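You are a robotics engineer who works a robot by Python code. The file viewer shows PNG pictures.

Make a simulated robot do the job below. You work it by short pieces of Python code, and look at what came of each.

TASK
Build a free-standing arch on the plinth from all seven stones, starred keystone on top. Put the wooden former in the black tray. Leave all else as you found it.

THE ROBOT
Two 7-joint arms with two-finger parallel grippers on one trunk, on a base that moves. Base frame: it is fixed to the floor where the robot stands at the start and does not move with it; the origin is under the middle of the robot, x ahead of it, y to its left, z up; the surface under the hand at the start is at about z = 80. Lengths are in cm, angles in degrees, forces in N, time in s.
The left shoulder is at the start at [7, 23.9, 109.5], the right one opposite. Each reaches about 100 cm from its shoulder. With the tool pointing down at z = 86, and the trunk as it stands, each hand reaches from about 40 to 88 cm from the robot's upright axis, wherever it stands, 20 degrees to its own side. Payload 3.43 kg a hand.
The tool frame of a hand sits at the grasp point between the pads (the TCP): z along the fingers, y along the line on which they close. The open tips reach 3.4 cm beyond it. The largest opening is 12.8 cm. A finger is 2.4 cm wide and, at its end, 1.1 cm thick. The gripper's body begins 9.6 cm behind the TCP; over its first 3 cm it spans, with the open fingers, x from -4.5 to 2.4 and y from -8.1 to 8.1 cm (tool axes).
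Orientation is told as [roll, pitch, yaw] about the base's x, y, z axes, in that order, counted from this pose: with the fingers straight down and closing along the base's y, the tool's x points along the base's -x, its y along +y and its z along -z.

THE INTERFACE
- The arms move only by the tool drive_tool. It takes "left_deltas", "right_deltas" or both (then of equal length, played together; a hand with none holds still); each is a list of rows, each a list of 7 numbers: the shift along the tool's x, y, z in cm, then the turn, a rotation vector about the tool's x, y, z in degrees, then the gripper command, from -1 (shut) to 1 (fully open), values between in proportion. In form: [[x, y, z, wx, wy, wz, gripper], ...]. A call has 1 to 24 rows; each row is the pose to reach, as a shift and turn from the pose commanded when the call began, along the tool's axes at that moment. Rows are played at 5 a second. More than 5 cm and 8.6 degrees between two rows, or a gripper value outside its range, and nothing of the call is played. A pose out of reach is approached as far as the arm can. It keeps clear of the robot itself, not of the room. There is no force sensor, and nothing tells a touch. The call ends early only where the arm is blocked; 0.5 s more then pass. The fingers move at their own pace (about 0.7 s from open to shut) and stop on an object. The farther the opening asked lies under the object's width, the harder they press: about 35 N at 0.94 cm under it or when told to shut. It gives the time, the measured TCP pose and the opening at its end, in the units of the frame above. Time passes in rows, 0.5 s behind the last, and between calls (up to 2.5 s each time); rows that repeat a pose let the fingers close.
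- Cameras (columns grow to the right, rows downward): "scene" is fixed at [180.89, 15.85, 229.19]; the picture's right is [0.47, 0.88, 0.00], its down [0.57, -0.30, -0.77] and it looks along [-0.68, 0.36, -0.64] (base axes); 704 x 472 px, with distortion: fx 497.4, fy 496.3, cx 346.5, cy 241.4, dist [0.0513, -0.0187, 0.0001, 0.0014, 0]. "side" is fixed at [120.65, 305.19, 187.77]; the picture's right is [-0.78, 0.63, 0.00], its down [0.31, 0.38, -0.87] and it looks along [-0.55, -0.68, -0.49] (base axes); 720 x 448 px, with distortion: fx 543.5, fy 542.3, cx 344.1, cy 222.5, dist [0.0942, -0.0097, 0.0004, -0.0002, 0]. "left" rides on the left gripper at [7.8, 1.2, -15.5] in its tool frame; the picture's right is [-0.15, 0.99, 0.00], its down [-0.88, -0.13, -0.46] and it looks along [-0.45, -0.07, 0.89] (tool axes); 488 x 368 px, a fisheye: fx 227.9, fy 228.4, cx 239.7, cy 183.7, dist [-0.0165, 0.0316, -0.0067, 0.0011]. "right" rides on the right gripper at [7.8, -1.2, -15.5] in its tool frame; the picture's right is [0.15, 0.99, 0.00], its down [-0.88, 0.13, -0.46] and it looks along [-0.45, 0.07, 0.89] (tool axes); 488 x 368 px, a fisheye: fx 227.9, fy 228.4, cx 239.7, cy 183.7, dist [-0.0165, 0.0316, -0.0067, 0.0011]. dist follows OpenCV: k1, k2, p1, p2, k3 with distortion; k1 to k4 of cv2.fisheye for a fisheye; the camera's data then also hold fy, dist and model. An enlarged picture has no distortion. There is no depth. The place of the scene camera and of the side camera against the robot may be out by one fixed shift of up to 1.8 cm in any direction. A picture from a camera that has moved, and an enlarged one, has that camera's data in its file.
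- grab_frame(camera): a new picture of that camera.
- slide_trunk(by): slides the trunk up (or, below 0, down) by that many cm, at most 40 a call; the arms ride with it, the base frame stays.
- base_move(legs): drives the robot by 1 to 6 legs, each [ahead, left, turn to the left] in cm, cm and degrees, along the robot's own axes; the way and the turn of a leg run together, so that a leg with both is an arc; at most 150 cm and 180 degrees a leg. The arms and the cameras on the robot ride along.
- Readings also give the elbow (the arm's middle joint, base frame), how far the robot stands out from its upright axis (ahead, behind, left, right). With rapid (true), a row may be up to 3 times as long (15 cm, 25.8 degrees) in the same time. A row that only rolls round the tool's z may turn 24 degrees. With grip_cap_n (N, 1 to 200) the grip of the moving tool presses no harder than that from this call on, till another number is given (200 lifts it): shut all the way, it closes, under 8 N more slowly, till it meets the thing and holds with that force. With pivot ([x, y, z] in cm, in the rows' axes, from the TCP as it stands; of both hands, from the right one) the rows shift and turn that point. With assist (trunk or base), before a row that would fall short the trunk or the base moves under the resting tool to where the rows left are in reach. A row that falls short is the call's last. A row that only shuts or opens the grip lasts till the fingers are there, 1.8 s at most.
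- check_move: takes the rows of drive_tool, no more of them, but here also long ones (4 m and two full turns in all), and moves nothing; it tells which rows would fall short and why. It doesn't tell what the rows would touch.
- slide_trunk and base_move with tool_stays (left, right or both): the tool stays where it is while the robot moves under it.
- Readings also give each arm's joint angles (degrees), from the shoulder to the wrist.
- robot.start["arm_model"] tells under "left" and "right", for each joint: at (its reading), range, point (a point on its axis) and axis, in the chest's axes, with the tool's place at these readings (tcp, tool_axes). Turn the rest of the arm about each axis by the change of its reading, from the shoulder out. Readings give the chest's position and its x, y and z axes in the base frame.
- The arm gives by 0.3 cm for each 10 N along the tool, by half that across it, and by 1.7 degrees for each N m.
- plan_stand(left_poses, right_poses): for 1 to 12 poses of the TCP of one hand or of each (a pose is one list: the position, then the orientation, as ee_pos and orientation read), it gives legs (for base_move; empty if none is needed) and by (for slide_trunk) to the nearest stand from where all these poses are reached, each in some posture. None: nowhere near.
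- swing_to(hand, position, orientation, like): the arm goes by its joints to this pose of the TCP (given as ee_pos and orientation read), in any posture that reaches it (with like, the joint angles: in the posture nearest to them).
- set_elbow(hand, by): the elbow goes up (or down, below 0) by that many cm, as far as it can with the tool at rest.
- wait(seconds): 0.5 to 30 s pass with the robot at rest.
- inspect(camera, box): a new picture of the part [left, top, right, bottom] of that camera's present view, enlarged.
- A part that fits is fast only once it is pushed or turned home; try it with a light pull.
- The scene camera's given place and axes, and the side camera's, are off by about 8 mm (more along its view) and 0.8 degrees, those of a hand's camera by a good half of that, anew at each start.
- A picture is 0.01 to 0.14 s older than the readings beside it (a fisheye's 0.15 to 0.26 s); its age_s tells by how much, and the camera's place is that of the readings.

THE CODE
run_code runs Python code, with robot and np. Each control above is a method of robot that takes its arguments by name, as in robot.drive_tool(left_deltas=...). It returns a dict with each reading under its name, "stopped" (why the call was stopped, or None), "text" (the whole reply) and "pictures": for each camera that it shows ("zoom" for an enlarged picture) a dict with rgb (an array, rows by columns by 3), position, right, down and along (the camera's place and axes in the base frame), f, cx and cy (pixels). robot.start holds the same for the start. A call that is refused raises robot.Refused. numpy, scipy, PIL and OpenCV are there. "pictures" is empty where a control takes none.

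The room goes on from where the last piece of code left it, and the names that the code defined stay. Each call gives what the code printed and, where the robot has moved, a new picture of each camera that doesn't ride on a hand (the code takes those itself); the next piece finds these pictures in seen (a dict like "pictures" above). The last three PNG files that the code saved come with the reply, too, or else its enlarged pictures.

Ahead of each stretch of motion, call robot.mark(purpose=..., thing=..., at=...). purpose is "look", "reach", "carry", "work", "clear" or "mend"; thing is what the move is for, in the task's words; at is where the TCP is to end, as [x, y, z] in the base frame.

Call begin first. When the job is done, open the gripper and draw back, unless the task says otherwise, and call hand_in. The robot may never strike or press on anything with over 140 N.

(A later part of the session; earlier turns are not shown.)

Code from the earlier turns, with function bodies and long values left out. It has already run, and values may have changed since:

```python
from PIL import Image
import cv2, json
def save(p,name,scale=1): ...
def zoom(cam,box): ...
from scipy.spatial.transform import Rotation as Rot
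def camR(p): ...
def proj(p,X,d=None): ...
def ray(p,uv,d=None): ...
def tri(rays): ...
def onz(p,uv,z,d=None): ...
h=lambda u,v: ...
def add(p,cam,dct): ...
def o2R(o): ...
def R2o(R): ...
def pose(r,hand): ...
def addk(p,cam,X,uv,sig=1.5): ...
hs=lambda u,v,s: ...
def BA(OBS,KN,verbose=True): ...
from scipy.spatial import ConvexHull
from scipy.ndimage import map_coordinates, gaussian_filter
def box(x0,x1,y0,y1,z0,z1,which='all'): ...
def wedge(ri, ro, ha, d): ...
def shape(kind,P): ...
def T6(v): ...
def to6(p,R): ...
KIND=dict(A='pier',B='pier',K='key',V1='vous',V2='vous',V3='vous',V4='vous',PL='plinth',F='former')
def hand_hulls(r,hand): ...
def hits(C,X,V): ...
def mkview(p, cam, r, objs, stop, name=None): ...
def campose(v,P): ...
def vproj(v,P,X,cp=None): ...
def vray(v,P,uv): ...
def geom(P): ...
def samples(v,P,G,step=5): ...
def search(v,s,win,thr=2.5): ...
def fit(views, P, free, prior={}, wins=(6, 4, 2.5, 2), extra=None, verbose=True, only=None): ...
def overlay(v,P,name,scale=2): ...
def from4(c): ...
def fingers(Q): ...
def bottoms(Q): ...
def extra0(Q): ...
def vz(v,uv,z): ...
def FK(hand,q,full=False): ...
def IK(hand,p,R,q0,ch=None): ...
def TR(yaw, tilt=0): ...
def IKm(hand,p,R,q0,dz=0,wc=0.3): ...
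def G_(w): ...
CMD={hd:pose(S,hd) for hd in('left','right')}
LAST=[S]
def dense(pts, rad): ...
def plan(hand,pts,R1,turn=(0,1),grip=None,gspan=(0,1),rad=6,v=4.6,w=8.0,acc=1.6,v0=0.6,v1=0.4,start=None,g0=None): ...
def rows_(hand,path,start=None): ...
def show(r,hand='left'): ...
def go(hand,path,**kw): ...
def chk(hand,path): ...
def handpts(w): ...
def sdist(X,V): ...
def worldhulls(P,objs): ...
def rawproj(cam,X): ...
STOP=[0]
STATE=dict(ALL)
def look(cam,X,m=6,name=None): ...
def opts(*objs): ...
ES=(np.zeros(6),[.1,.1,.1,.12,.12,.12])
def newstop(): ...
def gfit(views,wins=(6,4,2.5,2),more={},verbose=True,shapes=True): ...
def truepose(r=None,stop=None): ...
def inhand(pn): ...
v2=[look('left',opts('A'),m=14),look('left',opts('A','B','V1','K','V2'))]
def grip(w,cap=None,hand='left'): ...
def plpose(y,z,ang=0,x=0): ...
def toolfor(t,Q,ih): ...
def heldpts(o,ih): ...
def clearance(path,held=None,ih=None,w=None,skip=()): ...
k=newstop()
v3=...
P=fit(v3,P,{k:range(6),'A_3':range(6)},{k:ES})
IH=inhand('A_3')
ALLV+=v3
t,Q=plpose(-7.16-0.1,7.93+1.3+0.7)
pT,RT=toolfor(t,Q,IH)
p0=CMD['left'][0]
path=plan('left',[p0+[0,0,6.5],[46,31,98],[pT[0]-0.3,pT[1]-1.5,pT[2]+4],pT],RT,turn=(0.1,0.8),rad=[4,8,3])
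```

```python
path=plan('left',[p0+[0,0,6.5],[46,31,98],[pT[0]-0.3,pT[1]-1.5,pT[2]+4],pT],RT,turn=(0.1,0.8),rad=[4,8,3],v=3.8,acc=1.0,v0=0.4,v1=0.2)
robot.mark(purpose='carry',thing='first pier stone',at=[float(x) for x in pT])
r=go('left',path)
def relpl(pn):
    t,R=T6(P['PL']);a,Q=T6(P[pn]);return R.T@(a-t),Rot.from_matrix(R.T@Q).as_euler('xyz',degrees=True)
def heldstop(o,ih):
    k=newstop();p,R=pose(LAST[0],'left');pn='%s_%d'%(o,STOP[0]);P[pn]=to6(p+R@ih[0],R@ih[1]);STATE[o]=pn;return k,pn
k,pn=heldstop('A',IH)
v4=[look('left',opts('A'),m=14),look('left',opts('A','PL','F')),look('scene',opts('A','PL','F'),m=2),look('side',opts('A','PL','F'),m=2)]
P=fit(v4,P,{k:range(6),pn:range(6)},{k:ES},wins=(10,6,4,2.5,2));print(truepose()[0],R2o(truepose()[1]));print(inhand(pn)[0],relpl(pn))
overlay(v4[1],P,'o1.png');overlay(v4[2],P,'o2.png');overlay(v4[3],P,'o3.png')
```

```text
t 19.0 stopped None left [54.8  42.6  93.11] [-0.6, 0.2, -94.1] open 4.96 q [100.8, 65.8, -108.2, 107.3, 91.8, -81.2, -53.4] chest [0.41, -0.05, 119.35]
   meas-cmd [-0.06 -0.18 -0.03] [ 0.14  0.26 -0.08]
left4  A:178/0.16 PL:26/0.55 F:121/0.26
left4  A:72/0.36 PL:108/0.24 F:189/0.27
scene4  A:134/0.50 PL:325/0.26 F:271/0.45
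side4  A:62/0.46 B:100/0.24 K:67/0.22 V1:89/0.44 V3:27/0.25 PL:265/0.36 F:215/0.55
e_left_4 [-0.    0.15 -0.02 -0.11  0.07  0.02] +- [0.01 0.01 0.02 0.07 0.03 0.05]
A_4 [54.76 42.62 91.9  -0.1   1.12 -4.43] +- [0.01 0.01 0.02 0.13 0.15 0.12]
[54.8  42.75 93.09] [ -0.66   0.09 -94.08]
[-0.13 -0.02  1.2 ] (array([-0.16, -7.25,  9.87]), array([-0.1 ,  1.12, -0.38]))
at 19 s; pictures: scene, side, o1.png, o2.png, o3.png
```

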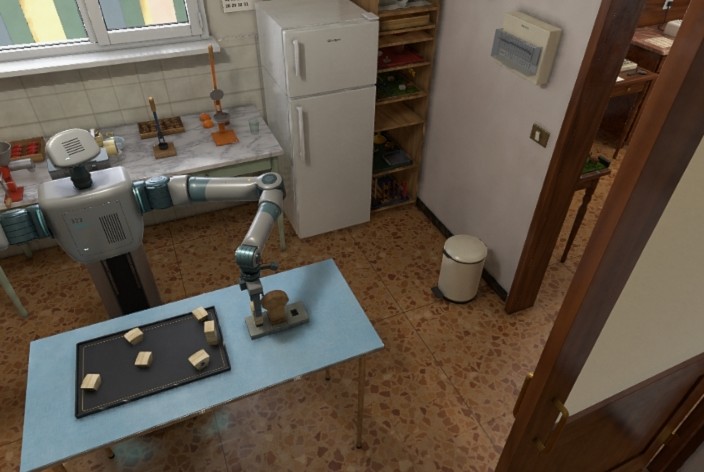

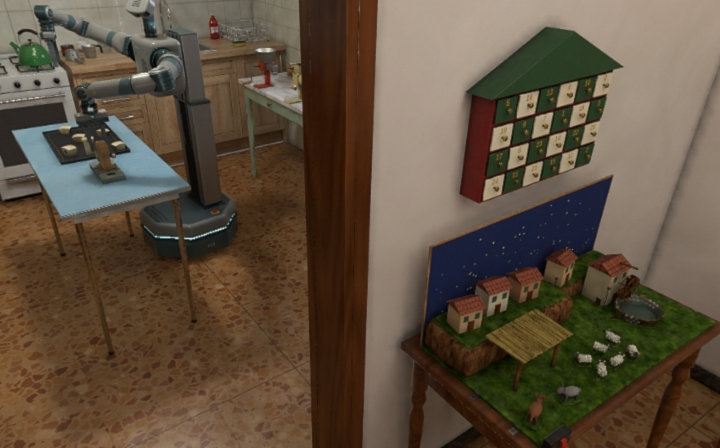

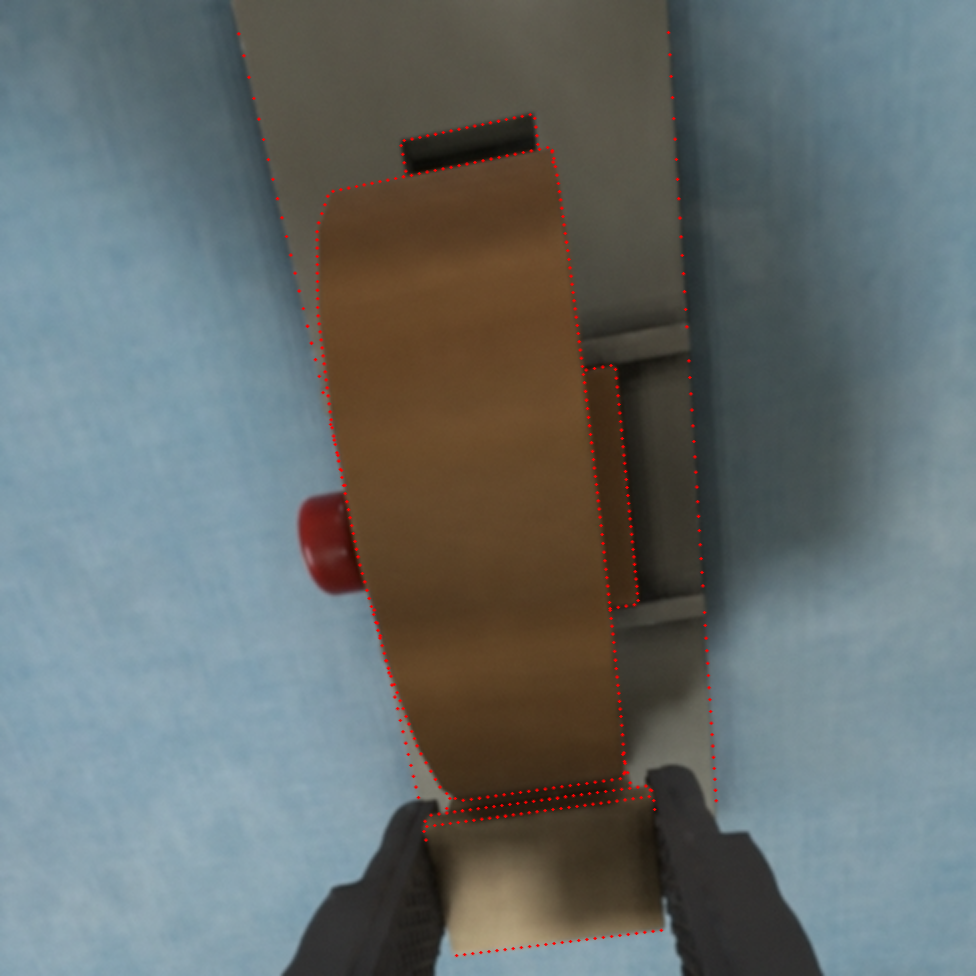

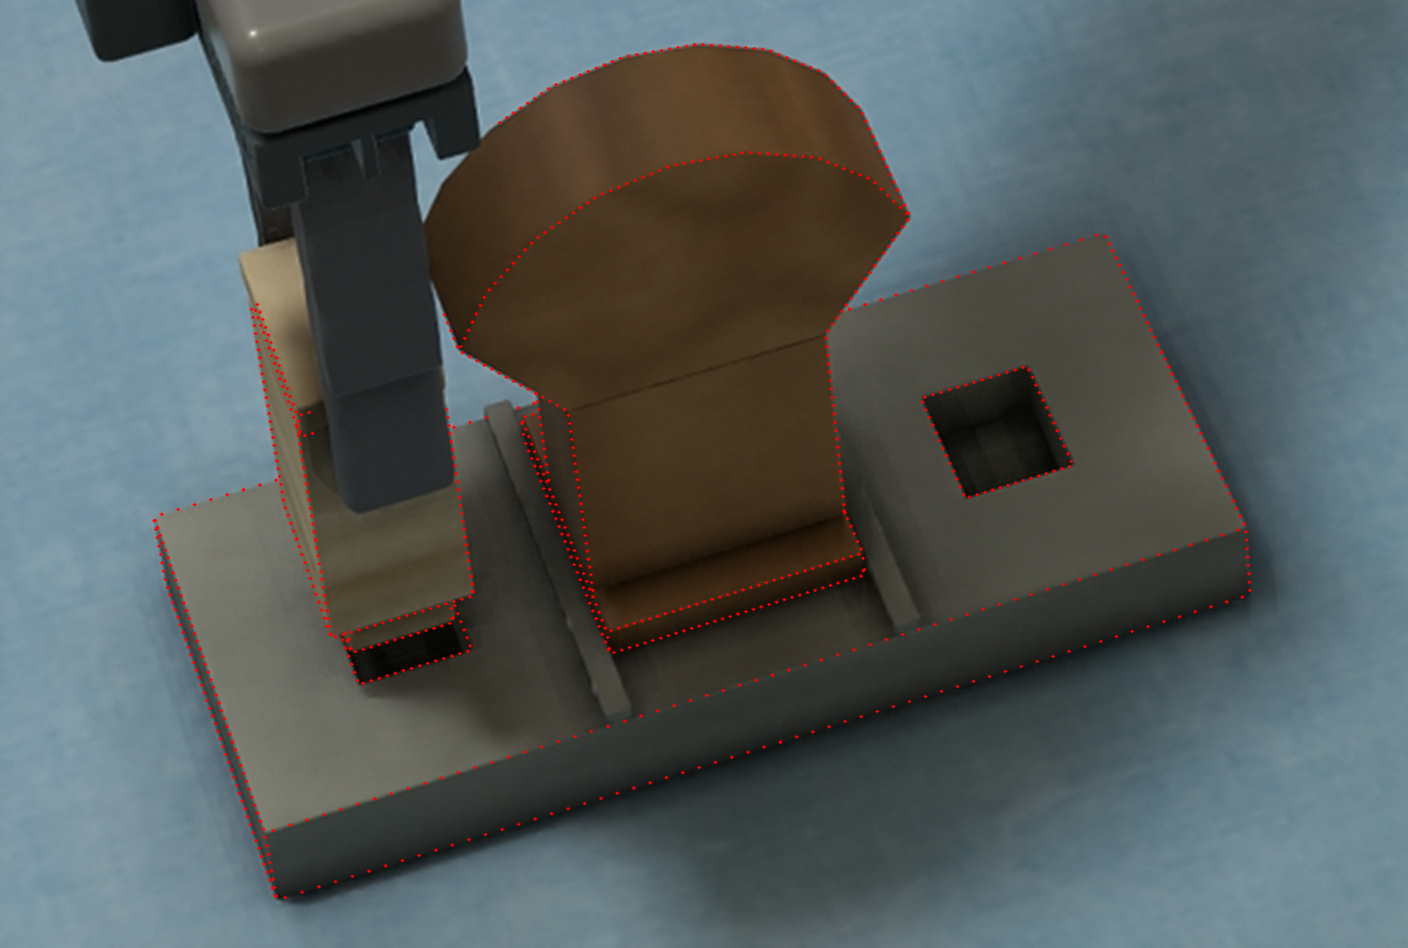

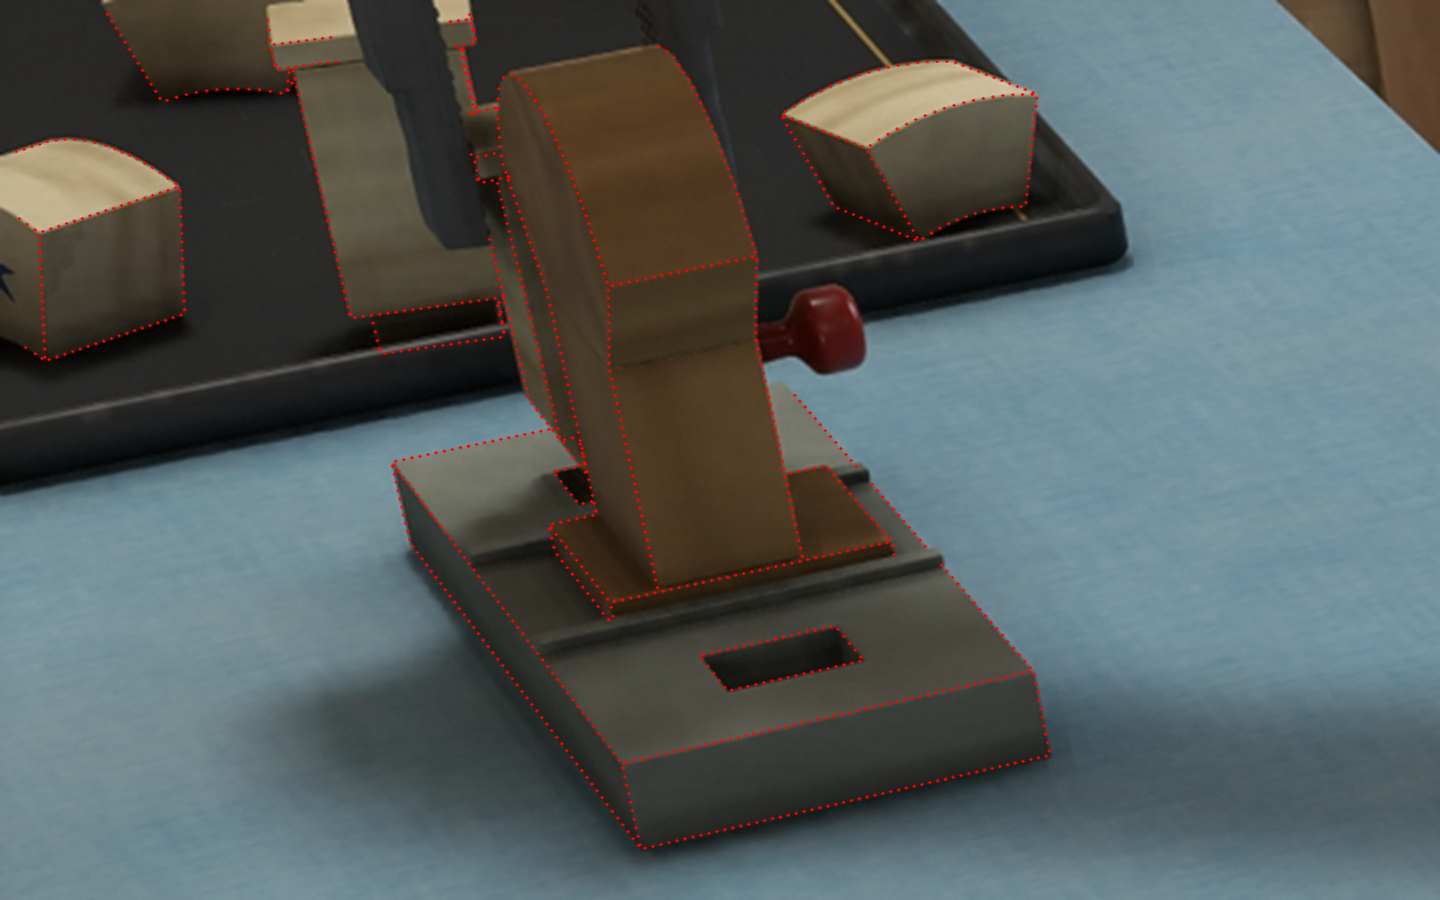

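```python
GAM=[2.2]
def search(v,s,win,thr=2.5):
    if v.get('gam')!=GAM[0]:
        v['lin']=gaussian_filter((v['p']['rgb'].astype(np.float32)/255)**GAM[0],(0.8,0.8,0));v['gam']=GAM[0]
    uv,tg=s['uv'],s['tg'];nr=np.stack([-tg[:,1],tg[:,0]],1);k=np.arange(-win-3,win+3.01,0.5);kk=k[1:-1];gs=[]
    for key in('im','lin'):
        prof=0
        for dt in(-2,-1,0,1,2):
            Q=uv[:,None]+nr[:,None]*k[None,:,None]+tg[:,None]*dt
            prof=prof+np.stack([map_coordinates(v[key][...,c],[Q[...,1],Q[...,0]],order=1,mode='nearest') for c in range(3)],-1)/5
        gs.append(np.linalg.norm(prof[:,2:]-prof[:,:-2],axis=-1))
    g,gl=gs
    pk=np.zeros_like(g,bool);pk[:,1:-1]=(g[:,1:-1]>=g[:,:-2])&(g[:,1:-1]>g[:,2:])
    sc=np.where(pk&(g>thr)&(abs(kk)<=win),np.sqrt(g)*np.exp(-.5*(kk/(0.7*win))**2),0);j=sc.argmax(1);i=np.arange(len(j));ok=sc[i,j]>0;gj=g[i,j]
    j=np.where(abs(np.arange(len(kk))[None]-j[:,None])<=3,gl,-1).argmax(1)
    j=np.clip(j,1,g.shape[1]-2);den=gl[i,j-1]-2*gl[i,j]+gl[i,j+1];off=kk[j]+np.clip(0.25*(gl[i,j-1]-gl[i,j+1])/np.where(den==0,-1,den),-.5,.5)
    return dict(o=s['o'],pn=s['pn'],ei=s['ei'][ok],ts=s['ts'][ok],m=(uv+nr*off[:,None])[ok],nr=nr[ok],w=np.clip(gj[ok]/12,.3,1))
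v4+=[look('scene',np.array([plpose(-7.2,0)[0],plpose(-7.2,11)[0]]),m=6),look('side',np.array([plpose(-7.2,0)[0],plpose(-7.2,11)[0]]),m=6)]
ALLV+=v4
for gm in(1.0,2.2):
    GAM[0]=gm;print('gamma',gm);Pg=gfit(ALLV,wins=(3,2.5,2),more={'A_3':range(6),'A_4':range(6)})
```

```text
gamma 1.0
zs  PL:335/0.15 F:285/0.23
zs2  A:151/0.20 B:148/0.11 K:89/0.15 V1:81/0.12 V2:21/0.10 V3:84/0.15 PL:60/0.15
zs3  A:62/0.41 V2:63/0.07 V3:92/0.17 V4:101/0.16
zd  A:52/0.31 B:160/0.31 K:91/0.24 V1:74/0.26 V2:4/0.14 V3:55/0.20 V4:16/0.05 PL:225/0.33 F:184/0.28
zd2  A:144/0.24 B:194/0.31 K:112/0.17 V1:91/0.20 V2:18/0.16 V3:80/0.19 V4:93/0.13 PL:66/0.23 F:168/0.25
zl  PL:229/0.18 F:209/0.35
zl2  A:111/0.28 B:57/0.40 K:6/0.42 V1:52/0.24 V2:60/0.30 V3:54/0.29 V4:58/0.29
zr  V1:8/0.08 PL:154/0.12 F:165/0.26
zr2  A:127/0.15 B:106/0.17 K:55/0.07 V1:80/0.13 PL:129/0.08 F:30/0.28
zr3  V2:82/0.15 V3:60/0.08 V4:69/0.18
left1  A:144/0.24 V2:102/0.15 V3:100/0.18
left1  A:98/0.31 B:145/0.25 K:56/0.24 V1:83/0.28
scene1  A:157/0.29 B:152/0.14 K:90/0.13 V1:82/0.10 V2:40/0.10 V3:92/0.13 PL:37/0.16
left2  A:331/0.20
left2  A:81/0.48 B:138/0.19 K:64/0.23 V1:53/0.29 V2:2/1.01 PL:21/0.30
left3  A:274/0.13
left3  A:63/0.48 B:138/0.22 K:66/0.28 V1:53/0.34 PL:19/0.11
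scene3  A:104/0.35 B:152/0.14 K:90/0.13 V1:82/0.10 V2:40/0.11 V3:93/0.13 PL:37/0.13
side3  A:110/0.28 B:200/0.34 K:115/0.14 V1:97/0.22 V2:6/0.65 V3:82/0.16 V4:93/0.12 PL:46/0.23 F:151/0.27
left4  A:183/0.23 PL:27/1.07 F:122/0.59
left4  A:73/0.36 PL:107/0.34 F:192/0.23
scene4  A:132/0.25 PL:325/0.20 F:272/0.36
side4  A:66/0.45 B:100/0.22 K:68/0.12 V1:88/0.28 V3:27/0.21 PL:268/0.19 F:214/0.40
scene4  A:226/0.30 PL:130/0.19 F:242/0.67
side4  A:95/0.43 B:162/0.37 K:57/0.36 V1:128/0.37 V2:9/0.18 V3:75/0.32 PL:102/0.28 F:262/0.41
A [44.59 14.89 89.52  0.    0.   25.77] +- [0.05 0.05 0.09 0.13]
B [ 54.6   24.96  89.52   0.     0.   -14.89] +- [0.05 0.05 0.08 0.14]
K [62.21 18.36 82.2   0.    0.   16.57] +- [0.06 0.05 0.15 0.18]
V1 [ 40.8   24.02  82.28   0.     0.   103.21] +- [0.05 0.05 0.12 0.18]
V2 [40.32 -0.26 82.28  0.    0.   19.76] +- [0.06 0.07 0.12 0.24]
V3 [52.83  1.1  82.27  0.    0.   62.9 ] +- [0.06 0.07 0.12 0.18]
V4 [ 54.43 -16.16  82.27   0.     0.    62.05] +- [0.08 0.09 0.12 0.26]
PL [55.45 49.83 82.01  0.    0.   -4.04] +- [0.06 0.06 0.09 0.09]
F [55.45 49.83 82.01  0.    0.   -4.06] +- [0.06 0.06 0.09 0.1 ]
c_scene [-0.58  1.16 -0.93 -0.02 -0.49 -0.87] +- [0.24 0.16 0.3  0.04 0.08 0.06]
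c_side [-0.35  0.98  0.75  0.07  0.36 -0.33] +- [0.46 0.19 0.49 0.03 0.08 0.05]
c_left [ 0.35 -0.08 -0.03 -0.42 -0.46 -0.17] +- [0.04 0.04 0.08 0.06 0.07 0.09]
c_right [ 0.41 -0.42  0.69  0.21  0.14  0.11] +- [0.05 0.05 0.08 0.13 0.12 0.12]
sv [ 5.44  8.67 18.1   4.18] +- [0.07 0.07 0.15 0.01]
sk [ 5.5   9.75 17.98  4.18] +- [0.12 0.11 0.23 0.01]
sp [3.26 4.99 0.71 3.27 4.18 7.93 2.38 3.19 1.29] +- [0.01 0.01 0.01 0.01 0.01 0.02 0.03 0.02 0.01]
sl [ 9.97 22.98  2.33  7.15  2.61  3.33  3.05  3.55  0.3 ] +- [0.02 0.04 0.02 0.01 0.01 0.02]
sf [ 5.44  8.06 18.49  3.59  5.95  6.88  6.04 -3.98  2.99  0.76] +- [0.02 0.03 0.27 0.01 0.02 0.04 0.02 0.01 0.01 0.01]
e_left_0 [ 0.04 -0.03  0.01  0.02 -0.02 -0.02] +- [0.08 0.07 0.06 0.06 0.08 0.06]
e_right_0 [-0.    0.09 -0.04  0.01  0.01 -0.01] +- [0.06 0.06 0.08 0.11 0.11 0.11]
e_left_1 [-0.01 -0.1  -0.05  0.11  0.05  0.04] +- [0.05 0.05 0.05 0.07 0.07 0.06]
e_left_2 [-0.07 -0.05  0.15 -0.03  0.04 -0.04] +- [0.05 0.05 0.05 0.07 0.07 0.06]
e_left_3 [-0.06 -0.03 -0.02 -0.11 -0.   -0.03] +- [0.05 0.05 0.05 0.08 0.08 0.07]
e_left_4 [ 0.03  0.09  0.02 -0.03  0.04  0.03] +- [0.05 0.06 0.05 0.08 0.07 0.07]
A_3 [44.57 14.88 89.53  0.1  -0.13 25.94] +- [0.05 0.05 0.09 0.09 0.11 0.14]
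A_4 [54.79 42.6  92.   -0.09  0.72 -4.18] +- [0.06 0.05 0.08 0.08 0.11 0.12]
gamma 2.2
zs  PL:333/0.14 F:270/0.13
zs2  A:149/0.17 B:148/0.12 K:89/0.15 V1:81/0.21 V2:21/0.12 V3:84/0.16 PL:60/0.18
zs3  A:61/0.36 V2:63/0.10 V3:92/0.19 V4:102/0.10
zd  A:51/0.31 B:159/0.28 K:92/0.26 V1:72/0.23 V2:4/0.34 V3:55/0.15 V4:16/0.03 PL:222/0.34 F:183/0.24
zd2  A:144/0.19 B:192/0.29 K:111/0.12 V1:89/0.17 V2:18/0.23 V3:80/0.11 V4:93/0.15 PL:66/0.18 F:169/0.35
zl  PL:230/0.17 F:209/0.29
zl2  A:109/0.12 B:55/0.19 K:6/0.44 V1:53/0.13 V2:59/0.13 V3:54/0.09 V4:58/0.14
zr  V1:8/0.05 PL:155/0.13 F:165/0.34
zr2  A:134/0.14 B:105/0.16 K:54/0.05 V1:81/0.13 PL:130/0.08 F:30/0.37
zr3  V2:82/0.05 V3:60/0.06 V4:68/0.17
left1  A:143/0.22 V2:102/0.10 V3:97/0.11
left1  A:96/0.20 B:142/0.18 K:56/0.10 V1:83/0.15
scene1  A:156/0.19 B:151/0.20 K:90/0.08 V1:81/0.08 V2:40/0.07 V3:93/0.14 PL:38/0.18
left2  A:332/0.16
left2  A:81/0.33 B:137/0.12 K:64/0.09 V1:53/0.12 V2:2/1.14 PL:22/0.07
left3  A:275/0.14
left3  A:63/0.32 B:137/0.13 K:68/0.09 V1:53/0.15 PL:19/0.07
scene3  A:103/0.30 B:151/0.19 K:90/0.08 V1:81/0.09 V2:40/0.06 V3:94/0.13 PL:38/0.19
side3  A:110/0.33 B:200/0.32 K:114/0.13 V1:98/0.19 V2:6/0.32 V3:82/0.12 V4:94/0.09 PL:46/0.23 F:150/0.28
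left4  A:184/0.30 PL:27/0.92 F:120/0.29
left4  A:73/0.33 PL:108/0.21 F:191/0.26
scene4  A:131/0.41 PL:324/0.19 F:252/0.37
side4  A:66/0.28 B:98/0.26 K:69/0.13 V1:87/0.14 V3:27/0.10 PL:270/0.19 F:214/0.39
scene4  A:227/0.60 PL:128/0.15 F:203/0.85
side4  A:95/0.35 B:165/0.40 K:57/0.37 V1:127/0.34 V2:9/0.39 V3:74/0.20 PL:104/0.28 F:263/0.39
A [44.59 14.89 89.54  0.    0.   25.8 ] +- [0.05 0.05 0.09 0.12]
B [ 54.6   24.96  89.53   0.     0.   -14.86] +- [0.05 0.05 0.08 0.14]
K [62.2  18.36 82.17  0.    0.   16.64] +- [0.06 0.05 0.15 0.18]
V1 [ 40.8   24.02  82.31   0.     0.   103.23] +- [0.05 0.05 0.12 0.17]
V2 [40.31 -0.25 82.3   0.    0.   19.8 ] +- [0.06 0.07 0.12 0.24]
V3 [52.82  1.11 82.3   0.    0.   62.84] +- [0.06 0.07 0.12 0.19]
V4 [ 54.41 -16.14  82.3    0.     0.    62.05] +- [0.08 0.09 0.12 0.26]
PL [55.44 49.82 82.03  0.    0.   -4.04] +- [0.06 0.06 0.09 0.09]
F [55.45 49.82 82.03  0.    0.   -4.07] +- [0.06 0.06 0.09 0.1 ]
c_scene [-0.62  1.2  -0.89 -0.01 -0.49 -0.86] +- [0.24 0.16 0.3  0.04 0.08 0.06]
c_side [-0.46  0.97  0.86  0.08  0.37 -0.33] +- [0.46 0.19 0.49 0.03 0.08 0.05]
c_left [ 0.35 -0.07 -0.04 -0.4  -0.48 -0.16] +- [0.04 0.04 0.08 0.06 0.07 0.09]
c_right [ 0.41 -0.41  0.69  0.25  0.15  0.12] +- [0.05 0.05 0.08 0.12 0.12 0.12]
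sv [ 5.44  8.66 18.03  4.16] +- [0.07 0.07 0.15 0.01]
sk [ 5.57  9.79 17.8   4.16] +- [0.12 0.11 0.23 0.01]
sp [3.25 4.97 0.71 3.26 4.16 7.91 2.31 3.16 1.29] +- [0.01 0.01 0.01 0.01 0.01 0.02 0.03 0.03 0.01]
sl [ 9.96 22.97  2.36  7.15  2.64  3.36  3.05  3.55  0.3 ] +- [0.02 0.04 0.02 0.01 0.01 0.01]
sf [ 5.45  8.05 18.5   3.58  5.96  6.87  6.   -3.98  2.99  0.76] +- [0.01 0.03 0.24 0.01 0.02 0.04 0.02 0.01 0.01 0.01]
e_left_0 [ 0.04 -0.04  0.02  0.03 -0.04 -0.01] +- [0.08 0.07 0.05 0.06 0.08 0.06]
e_right_0 [ 0.    0.09 -0.04  0.01  0.01 -0.01] +- [0.06 0.06 0.08 0.11 0.11 0.11]
e_left_1 [-0.   -0.1  -0.04  0.12  0.08  0.05] +- [0.05 0.05 0.05 0.07 0.07 0.06]
e_left_2 [-0.07 -0.06  0.14 -0.    0.04 -0.03] +- [0.05 0.05 0.05 0.07 0.07 0.06]
e_left_3 [-0.05 -0.03 -0.03 -0.1   0.   -0.02] +- [0.05 0.05 0.05 0.07 0.08 0.06]
e_left_4 [ 0.03  0.11  0.01 -0.06  0.04 -0.01] +- [0.05 0.06 0.05 0.08 0.07 0.07]
A_3 [44.57 14.89 89.55  0.06 -0.12 25.95] +- [0.05 0.05 0.09 0.09 0.11 0.14]
A_4 [54.78 42.62 92.01 -0.42  0.6  -4.23] +- [0.06 0.05 0.08 0.09 0.1  0.13]
at 19 s; pictures: 052_zoom.png, 053_zoom.png
```

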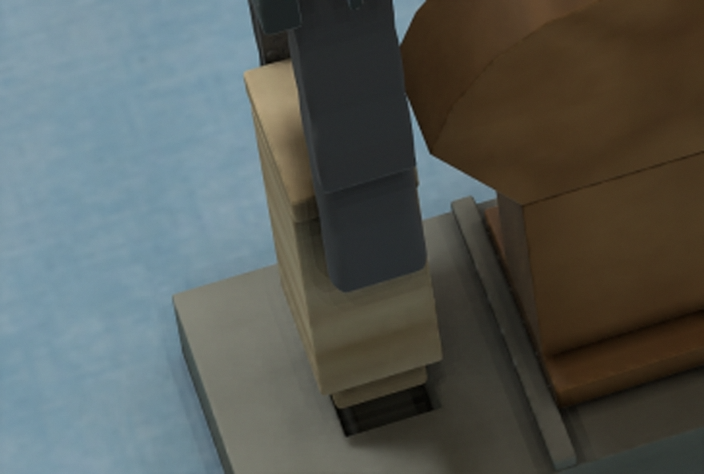

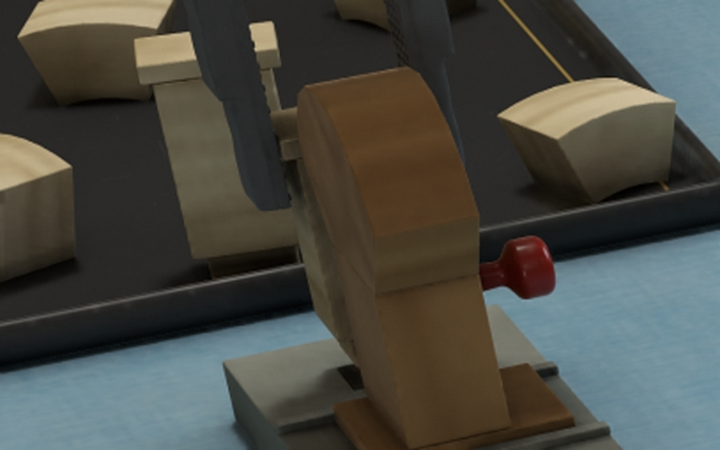

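```python
_search=search
def search(v,s,win,thr=2.5):
    GAM[0]=2.2 if v['cam'] in('left','right') else 1.5
    return _search(v,s,win,thr)
P=Pg;P=gfit(ALLV,wins=(2.5,2),more={'A_3':range(6),'A_4':range(6)},verbose=False)
def ptpl(pn,x):
    a,e=relpl(pn);return a+Rot.from_euler('xyz',e,degrees=True).as_matrix()@np.array(x,float)
print(relpl('A_4'),ptpl('A_4',[0,0,-9.21]),P['sp'],P['sl'])
def servo(pn,t,Q):
    a,A=T6(P[pn]);dR=Q@A.T;p,R=CMD['left'];return t+dR@(p-a),dR@R
HP=P['sp'][5];HT=HP+P['sp'][8]
p1,R1=servo('A_4',*plpose(-7.15,HT+0.35));p2,R2=servo('A_4',*plpose(-7.15,HT-0.3));print(CMD['left'][0],p1,p2,R2o(R2))
robot.mark(purpose='carry',thing='first pier stone',at=[float(x) for x in p2])
r=go('left',[(p1,R1,-1),((p1+p2)/2+[0,0,.1],R1,-1),(p2,R2,-1)])
IH=(IH[0],IH[1]);k,pn=heldstop('A',IH);P[pn]=to6(*plpose(-7.15,HT-0.3))
def plviews(*objs):
    return [look('left',opts(*objs),m=14),look('left',opts(*objs,'PL','F')),look('scene',opts(*objs,'PL','F'),m=2),look('side',opts(*objs,'PL','F'),m=2)]
v5=plviews('A')
P=fit(v5,P,{k:range(6),pn:range(6)},{k:ES},wins=(8,5,3,2.5,2));print(truepose()[0],R2o(truepose()[1]));print(inhand(pn)[0],relpl(pn),ptpl(pn,[0,0,-HT]))
overlay(v5[2],P,'o2.png')
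```

```text
(array([-0.15, -7.24,  9.98]), array([-0.38,  0.61, -0.19])) [-0.25 -7.3   0.77] [3.25 4.97 0.71 3.26 4.16 7.92 2.33 3.16 1.29] [ 9.96 22.97  2.36  7.15  2.63  3.34  3.05  3.55  0.3 ]
[54.86 42.78 93.14] [55.   42.85 92.72] [55.   42.85 92.07] [  0.28   0.46 -93.82]
t 20.0 stopped None left [54.91 42.81 92.24] [0.1, 0.4, -94.0] open 4.96 q [99.8, 65.8, -108.4, 107.2, 90.5, -79.9, -53.2] chest [0.41, -0.05, 119.35]
   meas-cmd [-0.09 -0.04  0.17] [-0.05  0.18 -0.18]
left5  A:163/0.30 PL:20/0.57 F:121/0.17
left5  A:60/0.25 PL:92/0.19 F:196/0.22
scene5  A:113/0.61 PL:307/0.18 F:257/0.33
side5  A:64/0.46 B:99/0.25 K:69/0.14 V1:88/0.18 V3:27/0.09 PL:262/0.17 F:211/0.41
e_left_5 [-0.01 -0.05  0.03  0.01  0.08  0.04] +- [0.01 0.01 0.01 0.07 0.03 0.04]
A_5 [54.96 42.64 91.15  0.78 -0.24 -4.25] +- [0.01 0.01 0.02 0.17 0.11 0.13]
[54.9  42.76 92.27] [  0.02   0.4  -93.96]
[-0.12  0.07  1.12] (array([ 0.02, -7.2 ,  9.12]), array([ 0.78, -0.24, -0.21])) [ 0.06 -7.07 -0.09]
at 20 s; pictures: scene, side, o2.png
```

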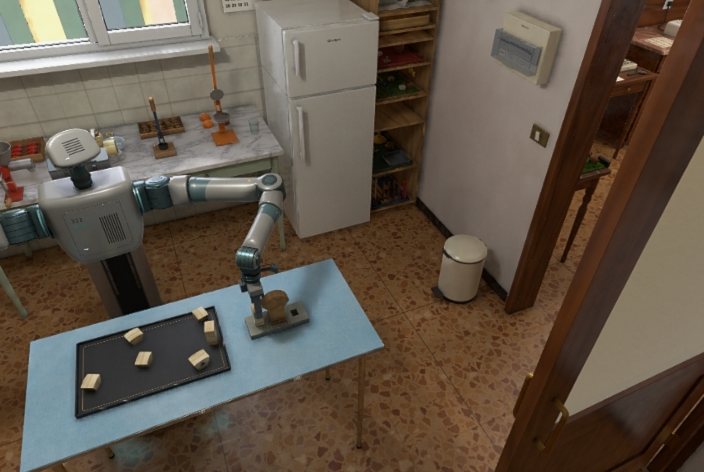

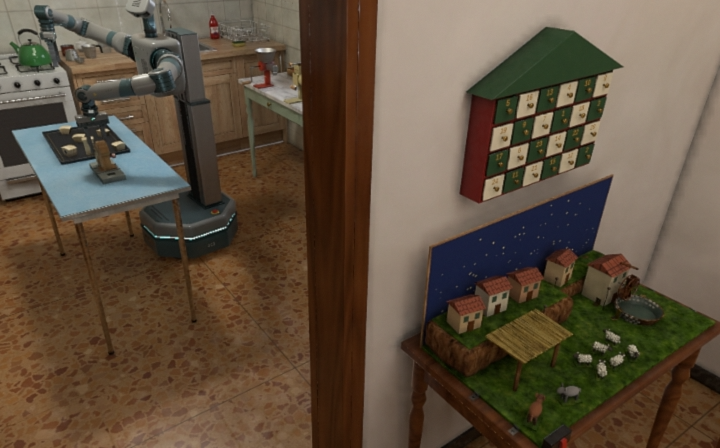

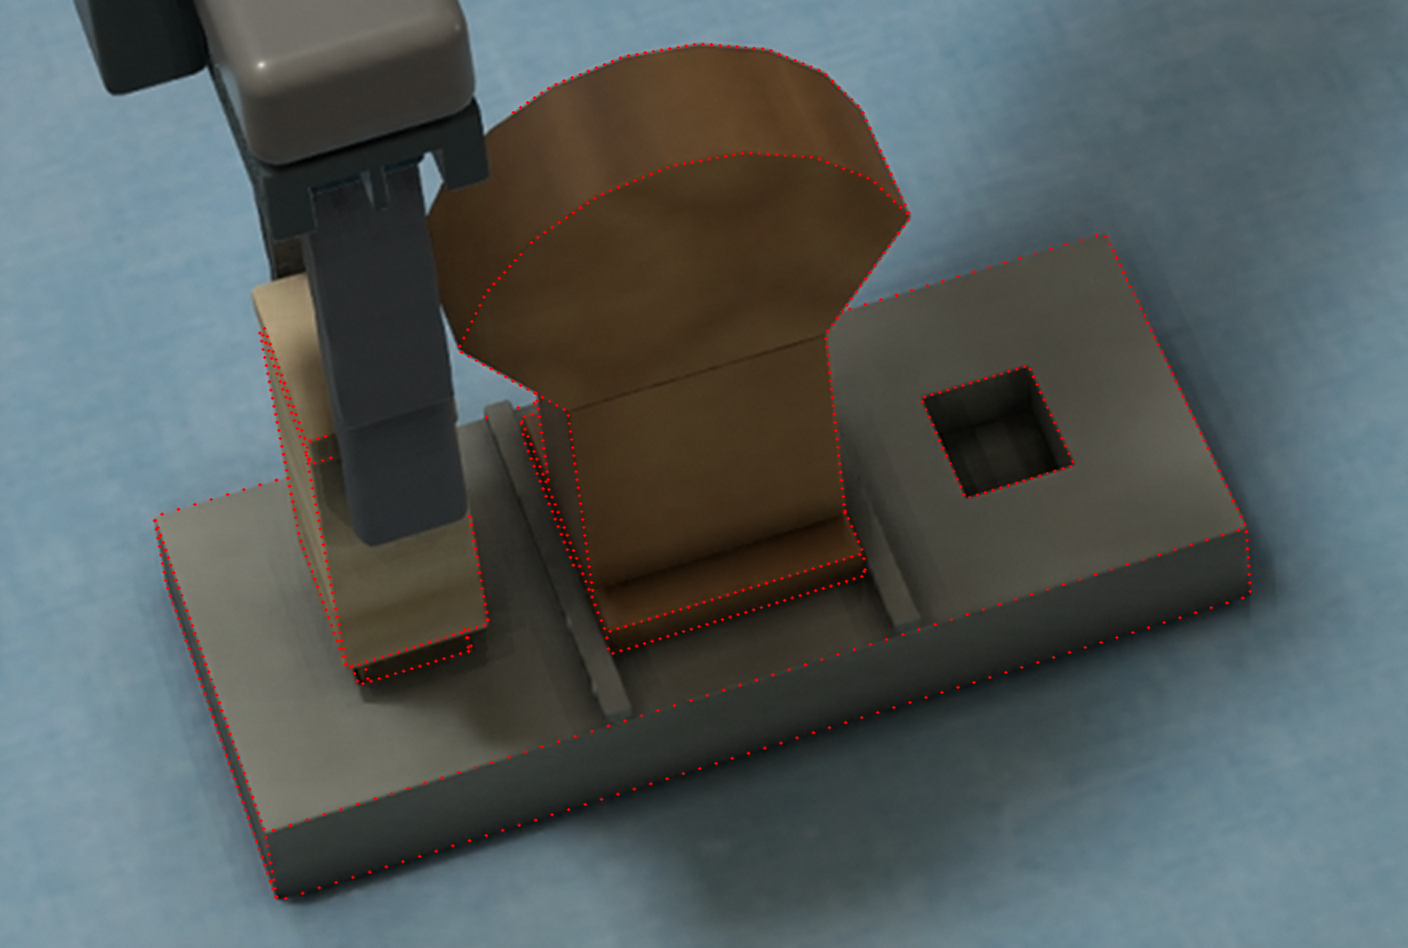

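```python
va=look('scene',np.array([plpose(-7.2,0)[0],plpose(-7.2,11)[0]]),m=6);vb=look('side',np.array([plpose(-7.2,0)[0],plpose(-7.2,11)[0]]),m=6)
def crop(v,X,half=90,scale=5,gain=1.0):
    u=vproj(v,P,X)[0];im=v['p']['rgb'];M=np.array([[scale,0,(half-u[0])*scale],[0,scale,(half-u[1])*scale]],float)
    o=cv2.warpAffine(im,M,(2*half*scale,2*half*scale),flags=cv2.INTER_CUBIC);return np.clip(o.astype(float)*gain,0,255).astype(np.uint8)
Image.fromarray(np.hstack([crop(va,plpose(-7.15,0.5,x=1)[0],80,4,1.8),crop(v4[4],plpose(-7.15,0.5,x=1)[0],80,4,1.8)])).save('c1.png')
Image.fromarray(np.hstack([crop(vb,plpose(-7.15,0.5,x=1)[0],80,4,1.8),crop(v4[5],plpose(-7.15,0.5,x=1)[0],80,4,1.8)])).save('c2.png')
zz=look('right',opts('A','PL'),m=3);print(zz['p']['f']);overlay(zz,P,'o3.png')
```

```text
262.0
at 20 s; pictures: c1.png, c2.png, o3.png
```

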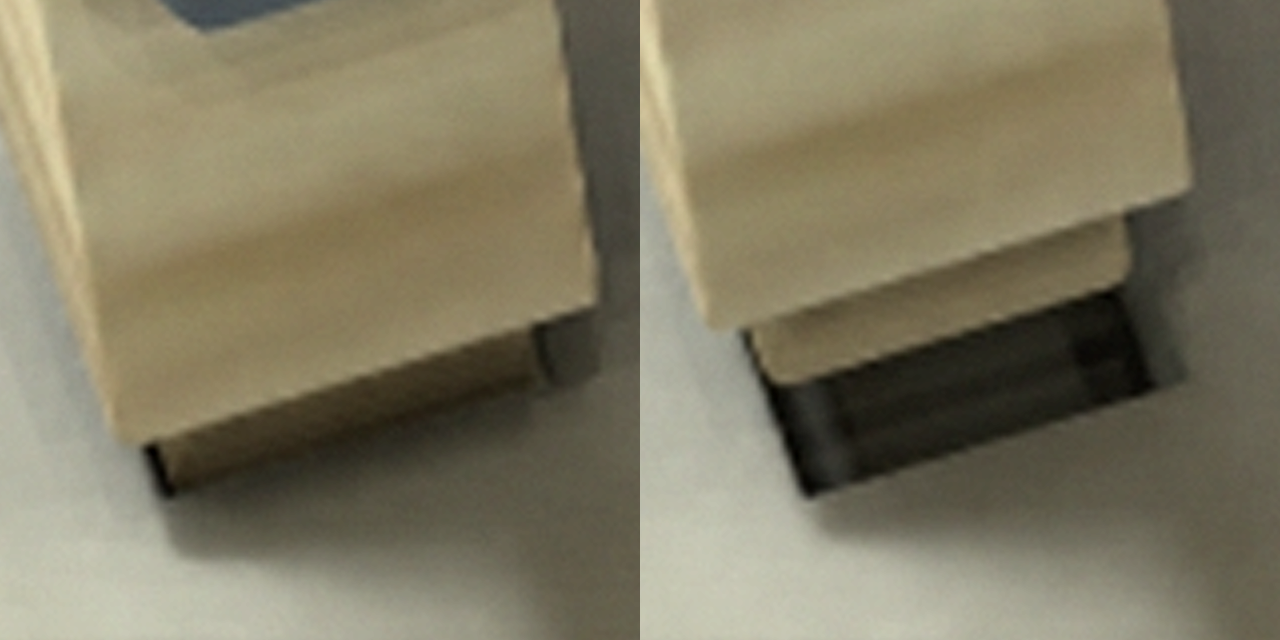

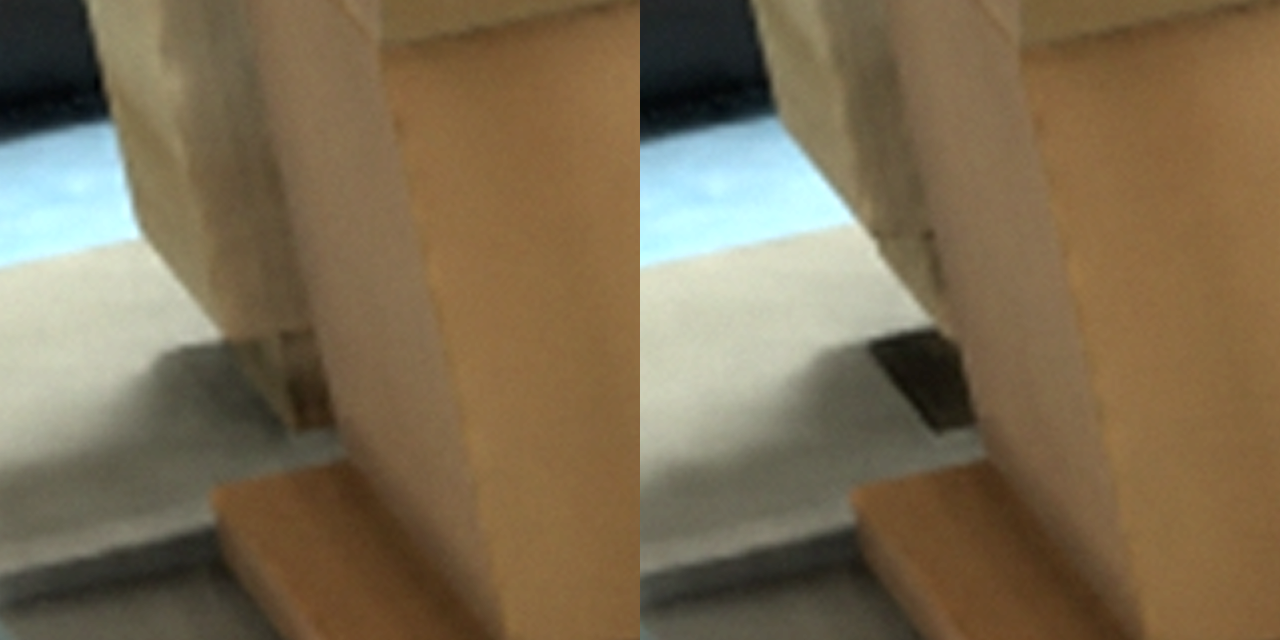

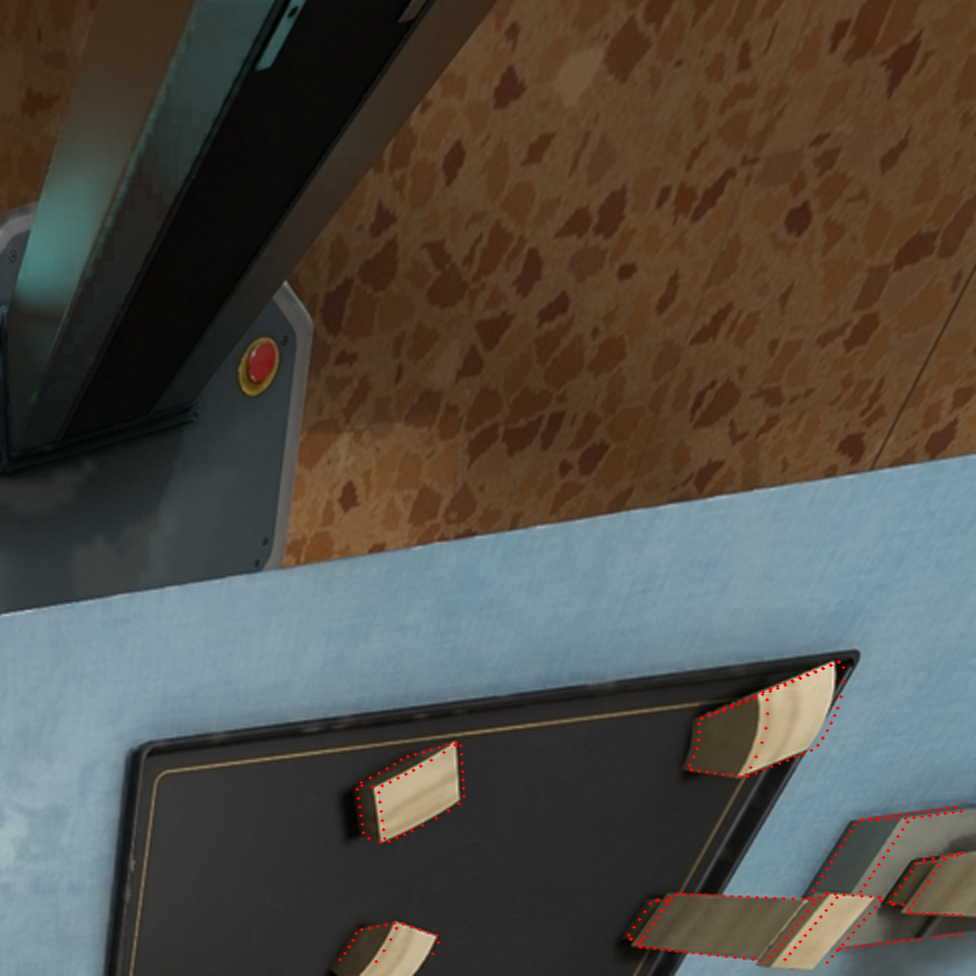

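```python
ALLV+=v5
p,R=CMD['left'];pe=p+[-0.05,-0.02,-1.15]
robot.mark(purpose='carry',thing='first pier stone',at=[float(x) for x in pe])
r=go('left',[(p+[-0.05,-0.02,-0.3],R,-1),(p+[-0.05,-0.02,-0.8],R,-1),(pe,R,-1)])
k,pn=heldstop('A',IH);P[pn]=to6(*plpose(-7.15,HP))
v6=plviews('A')
P=fit(v6,P,{k:range(6),pn:range(6)},{k:ES},wins=(8,5,3,2.5,2));print(truepose()[0],R2o(truepose()[1]));print(inhand(pn)[0],relpl(pn),ptpl(pn,[0,0,-HT]))
overlay(v6[2],P,'o2.png')
```

```text
t 20.9 stopped None left [55.02 42.83 91.16] [0.0, 0.4, -94.0] open 4.96 q [98.7, 65.7, -108.5, 107.1, 89.8, -78.9, -53.2] chest [0.41, -0.05, 119.36]
   meas-cmd [0.07 0.   0.24] [-0.04  0.28 -0.18]
left6  A:107/0.16 PL:14/0.94 F:131/0.16
left6  A:39/0.31 PL:81/0.22 F:211/0.20
scene6  A:107/0.61 PL:299/0.18 F:249/0.37
side6  A:56/0.48 B:102/0.32 K:68/0.13 V1:88/0.18 V3:27/0.10 PL:258/0.17 F:211/0.39
e_left_6 [-0.07  0.    0.13  0.   -0.02 -0.02] +- [0.01 0.01 0.01 0.07 0.04 0.05]
A_6 [54.93 42.69 90.17  0.35 -0.33 -4.1 ] +- [0.01 0.01 0.02 0.18 0.16 0.14]
[54.95 42.83 91.29] [  0.02   0.41 -94.02]
[-0.15 -0.    1.12] (array([-0.01, -7.16,  8.15]), array([ 0.35, -0.33, -0.05])) [ 0.04 -7.1  -1.06]
at 21 s; pictures: scene, side, o2.png
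```

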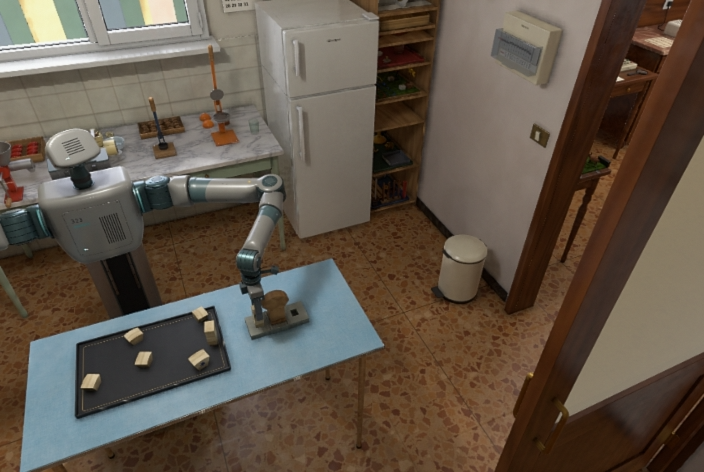

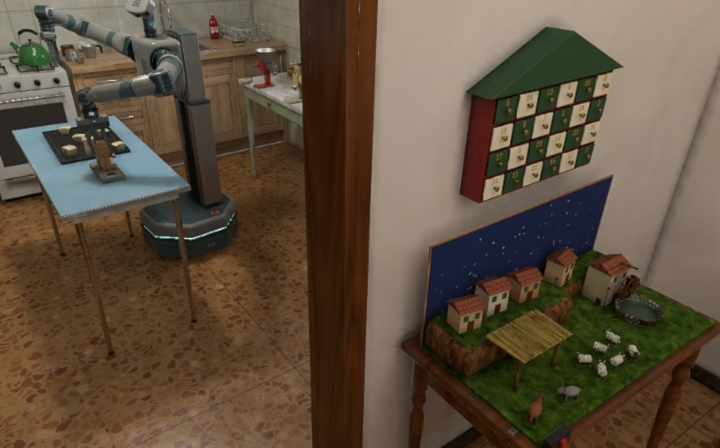

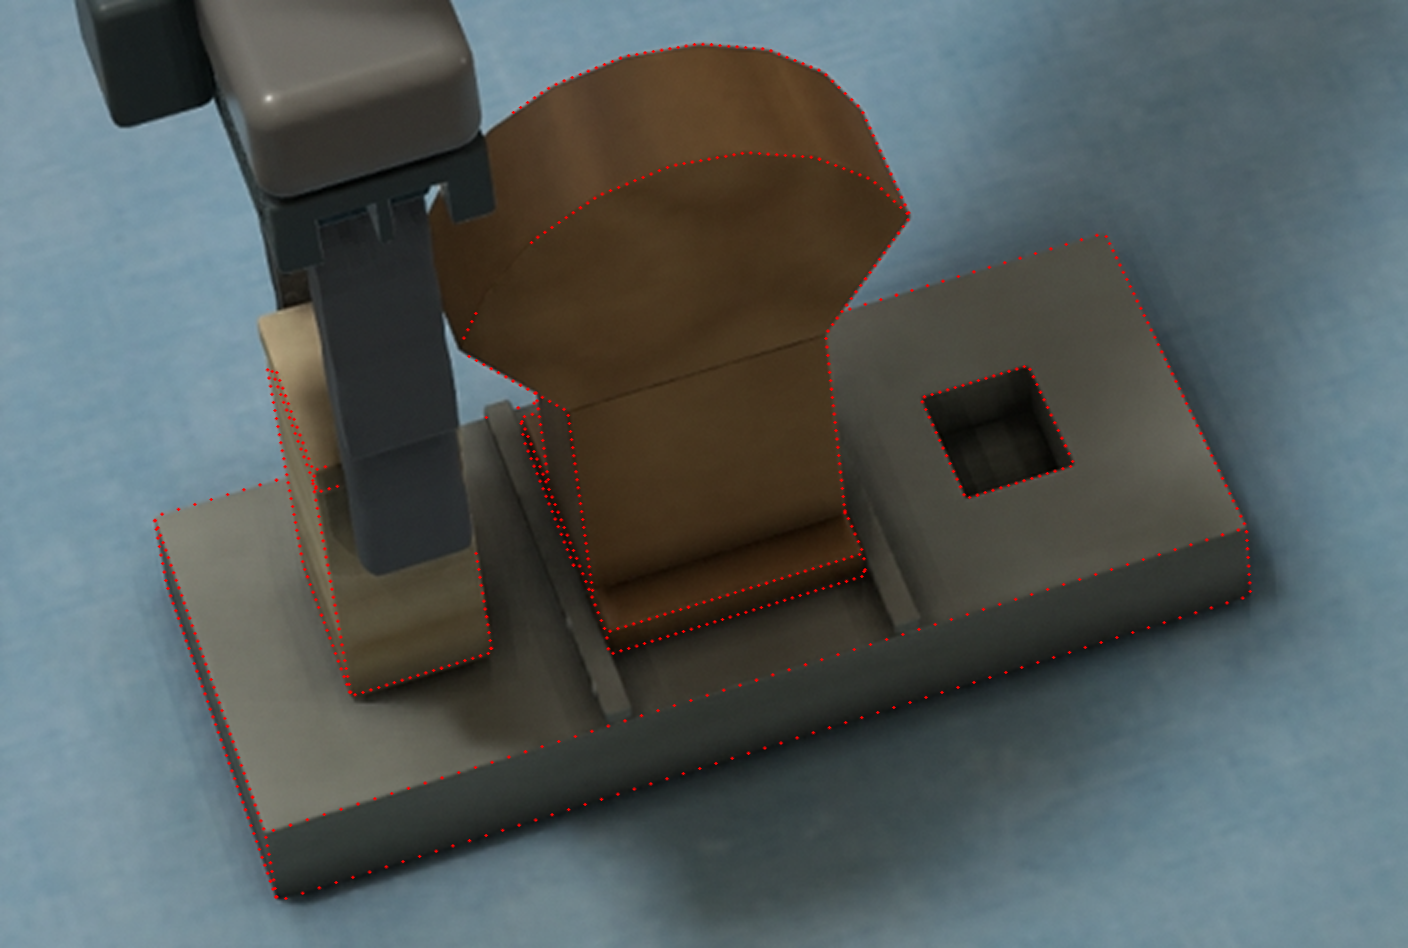

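```python
ALLV+=v6
p,R=CMD['left'];pe=p+[0,-0.02,-0.15]
robot.mark(purpose='clear',thing='first pier stone',at=[float(x) for x in pe+[0,0,5]])
r=go('left',[(pe,R,-1),(pe,R,G_(7.0))])
P['A_s']=to6(*plpose(-7.15,HP+0.05));STATE['A']='A_s'
b=P['B'];pB=np.array([b[0]+0.05,b[1],90.55]);RB=TR(b[5]-90)
path=plan('left',[pe+[0,0,6.5],pB+[0,0,7],pB],RB,turn=(0.2,0.7),rad=4.5,v=3.8,acc=1.2,v0=0.5,v1=0.2)
clearance(path)
robot.mark(purpose='reach',thing='second pier stone',at=[float(x) for x in pB])
r=go('left',path)
k=newstop();v7=[look('left',opts('B'),m=14),look('left',opts('B','V1','K','V3')),look('scene',opts('A','PL','F'),m=2),look('side',opts('A','PL','F'),m=2)]
P=fit(v7,P,{k:range(6),'A_s':range(6)},{k:ES});print(truepose()[0],R2o(truepose()[1]),inhand('B')[0],relpl('A_s'));overlay(v7[0],P,'o1.png');overlay(v7[2],P,'o2.png')
```

```text
t 21.7 stopped None left [54.95 42.81 90.9 ] [0.0, 0.5, -94.1] open 6.97 q [98.4, 65.5, -108.6, 106.8, 89.7, -78.6, -53.2] chest [0.38, -0.07, 119.36]
   meas-cmd [-0.    0.    0.13] [ 0.06  0.28 -0.28]
11 rows A:1.0/z88.4 A:1.0/z90.7 F:3.1/z93.4 A:4.0/z93.9 B:5.0/z94.0 B:4.5/z94.1 B:3.7/z93.2 B:1.4/z90.9 B:1.0/z89.0 B:1.0/z87.7 B:1.0/z87.1
t 25.1 stopped None left [54.75 24.89 90.49] [-0.2, 0.0, -104.8] open 6.97 q [96.6, 47.8, -107.3, 114.1, 89.0, -76.8, -39.0] chest [0.37, -0.08, 119.38]
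   meas-cmd [ 0.1  -0.07 -0.06] [0.05 0.19 0.12]
left7  B:348/0.21
left7  B:113/0.27 K:30/0.20 V1:43/0.37
scene7  A:182/0.31 PL:293/0.17 F:295/0.27
side7  A:81/0.16 B:127/0.37 K:70/0.15 V1:88/0.20 V3:21/0.15 PL:260/0.11 F:215/0.36
e_left_7 [-0.09  0.08 -0.1  -0.01 -0.    0.05] +- [0.01 0.01 0.01 0.05 0.06 0.06]
A_s [54.96 42.74 90.03 -0.06  0.02 -3.92] +- [0.02 0.01 0.02 0.19 0.19 0.25]
[54.66 24.97 90.39] [  -0.19   -0.01 -104.75] [-0.02 -0.06  0.86] (array([ 0.01, -7.1 ,  8.01]), array([-0.06,  0.02,  0.13]))
at 25 s; pictures: scene, side, o1.png, o2.png
```

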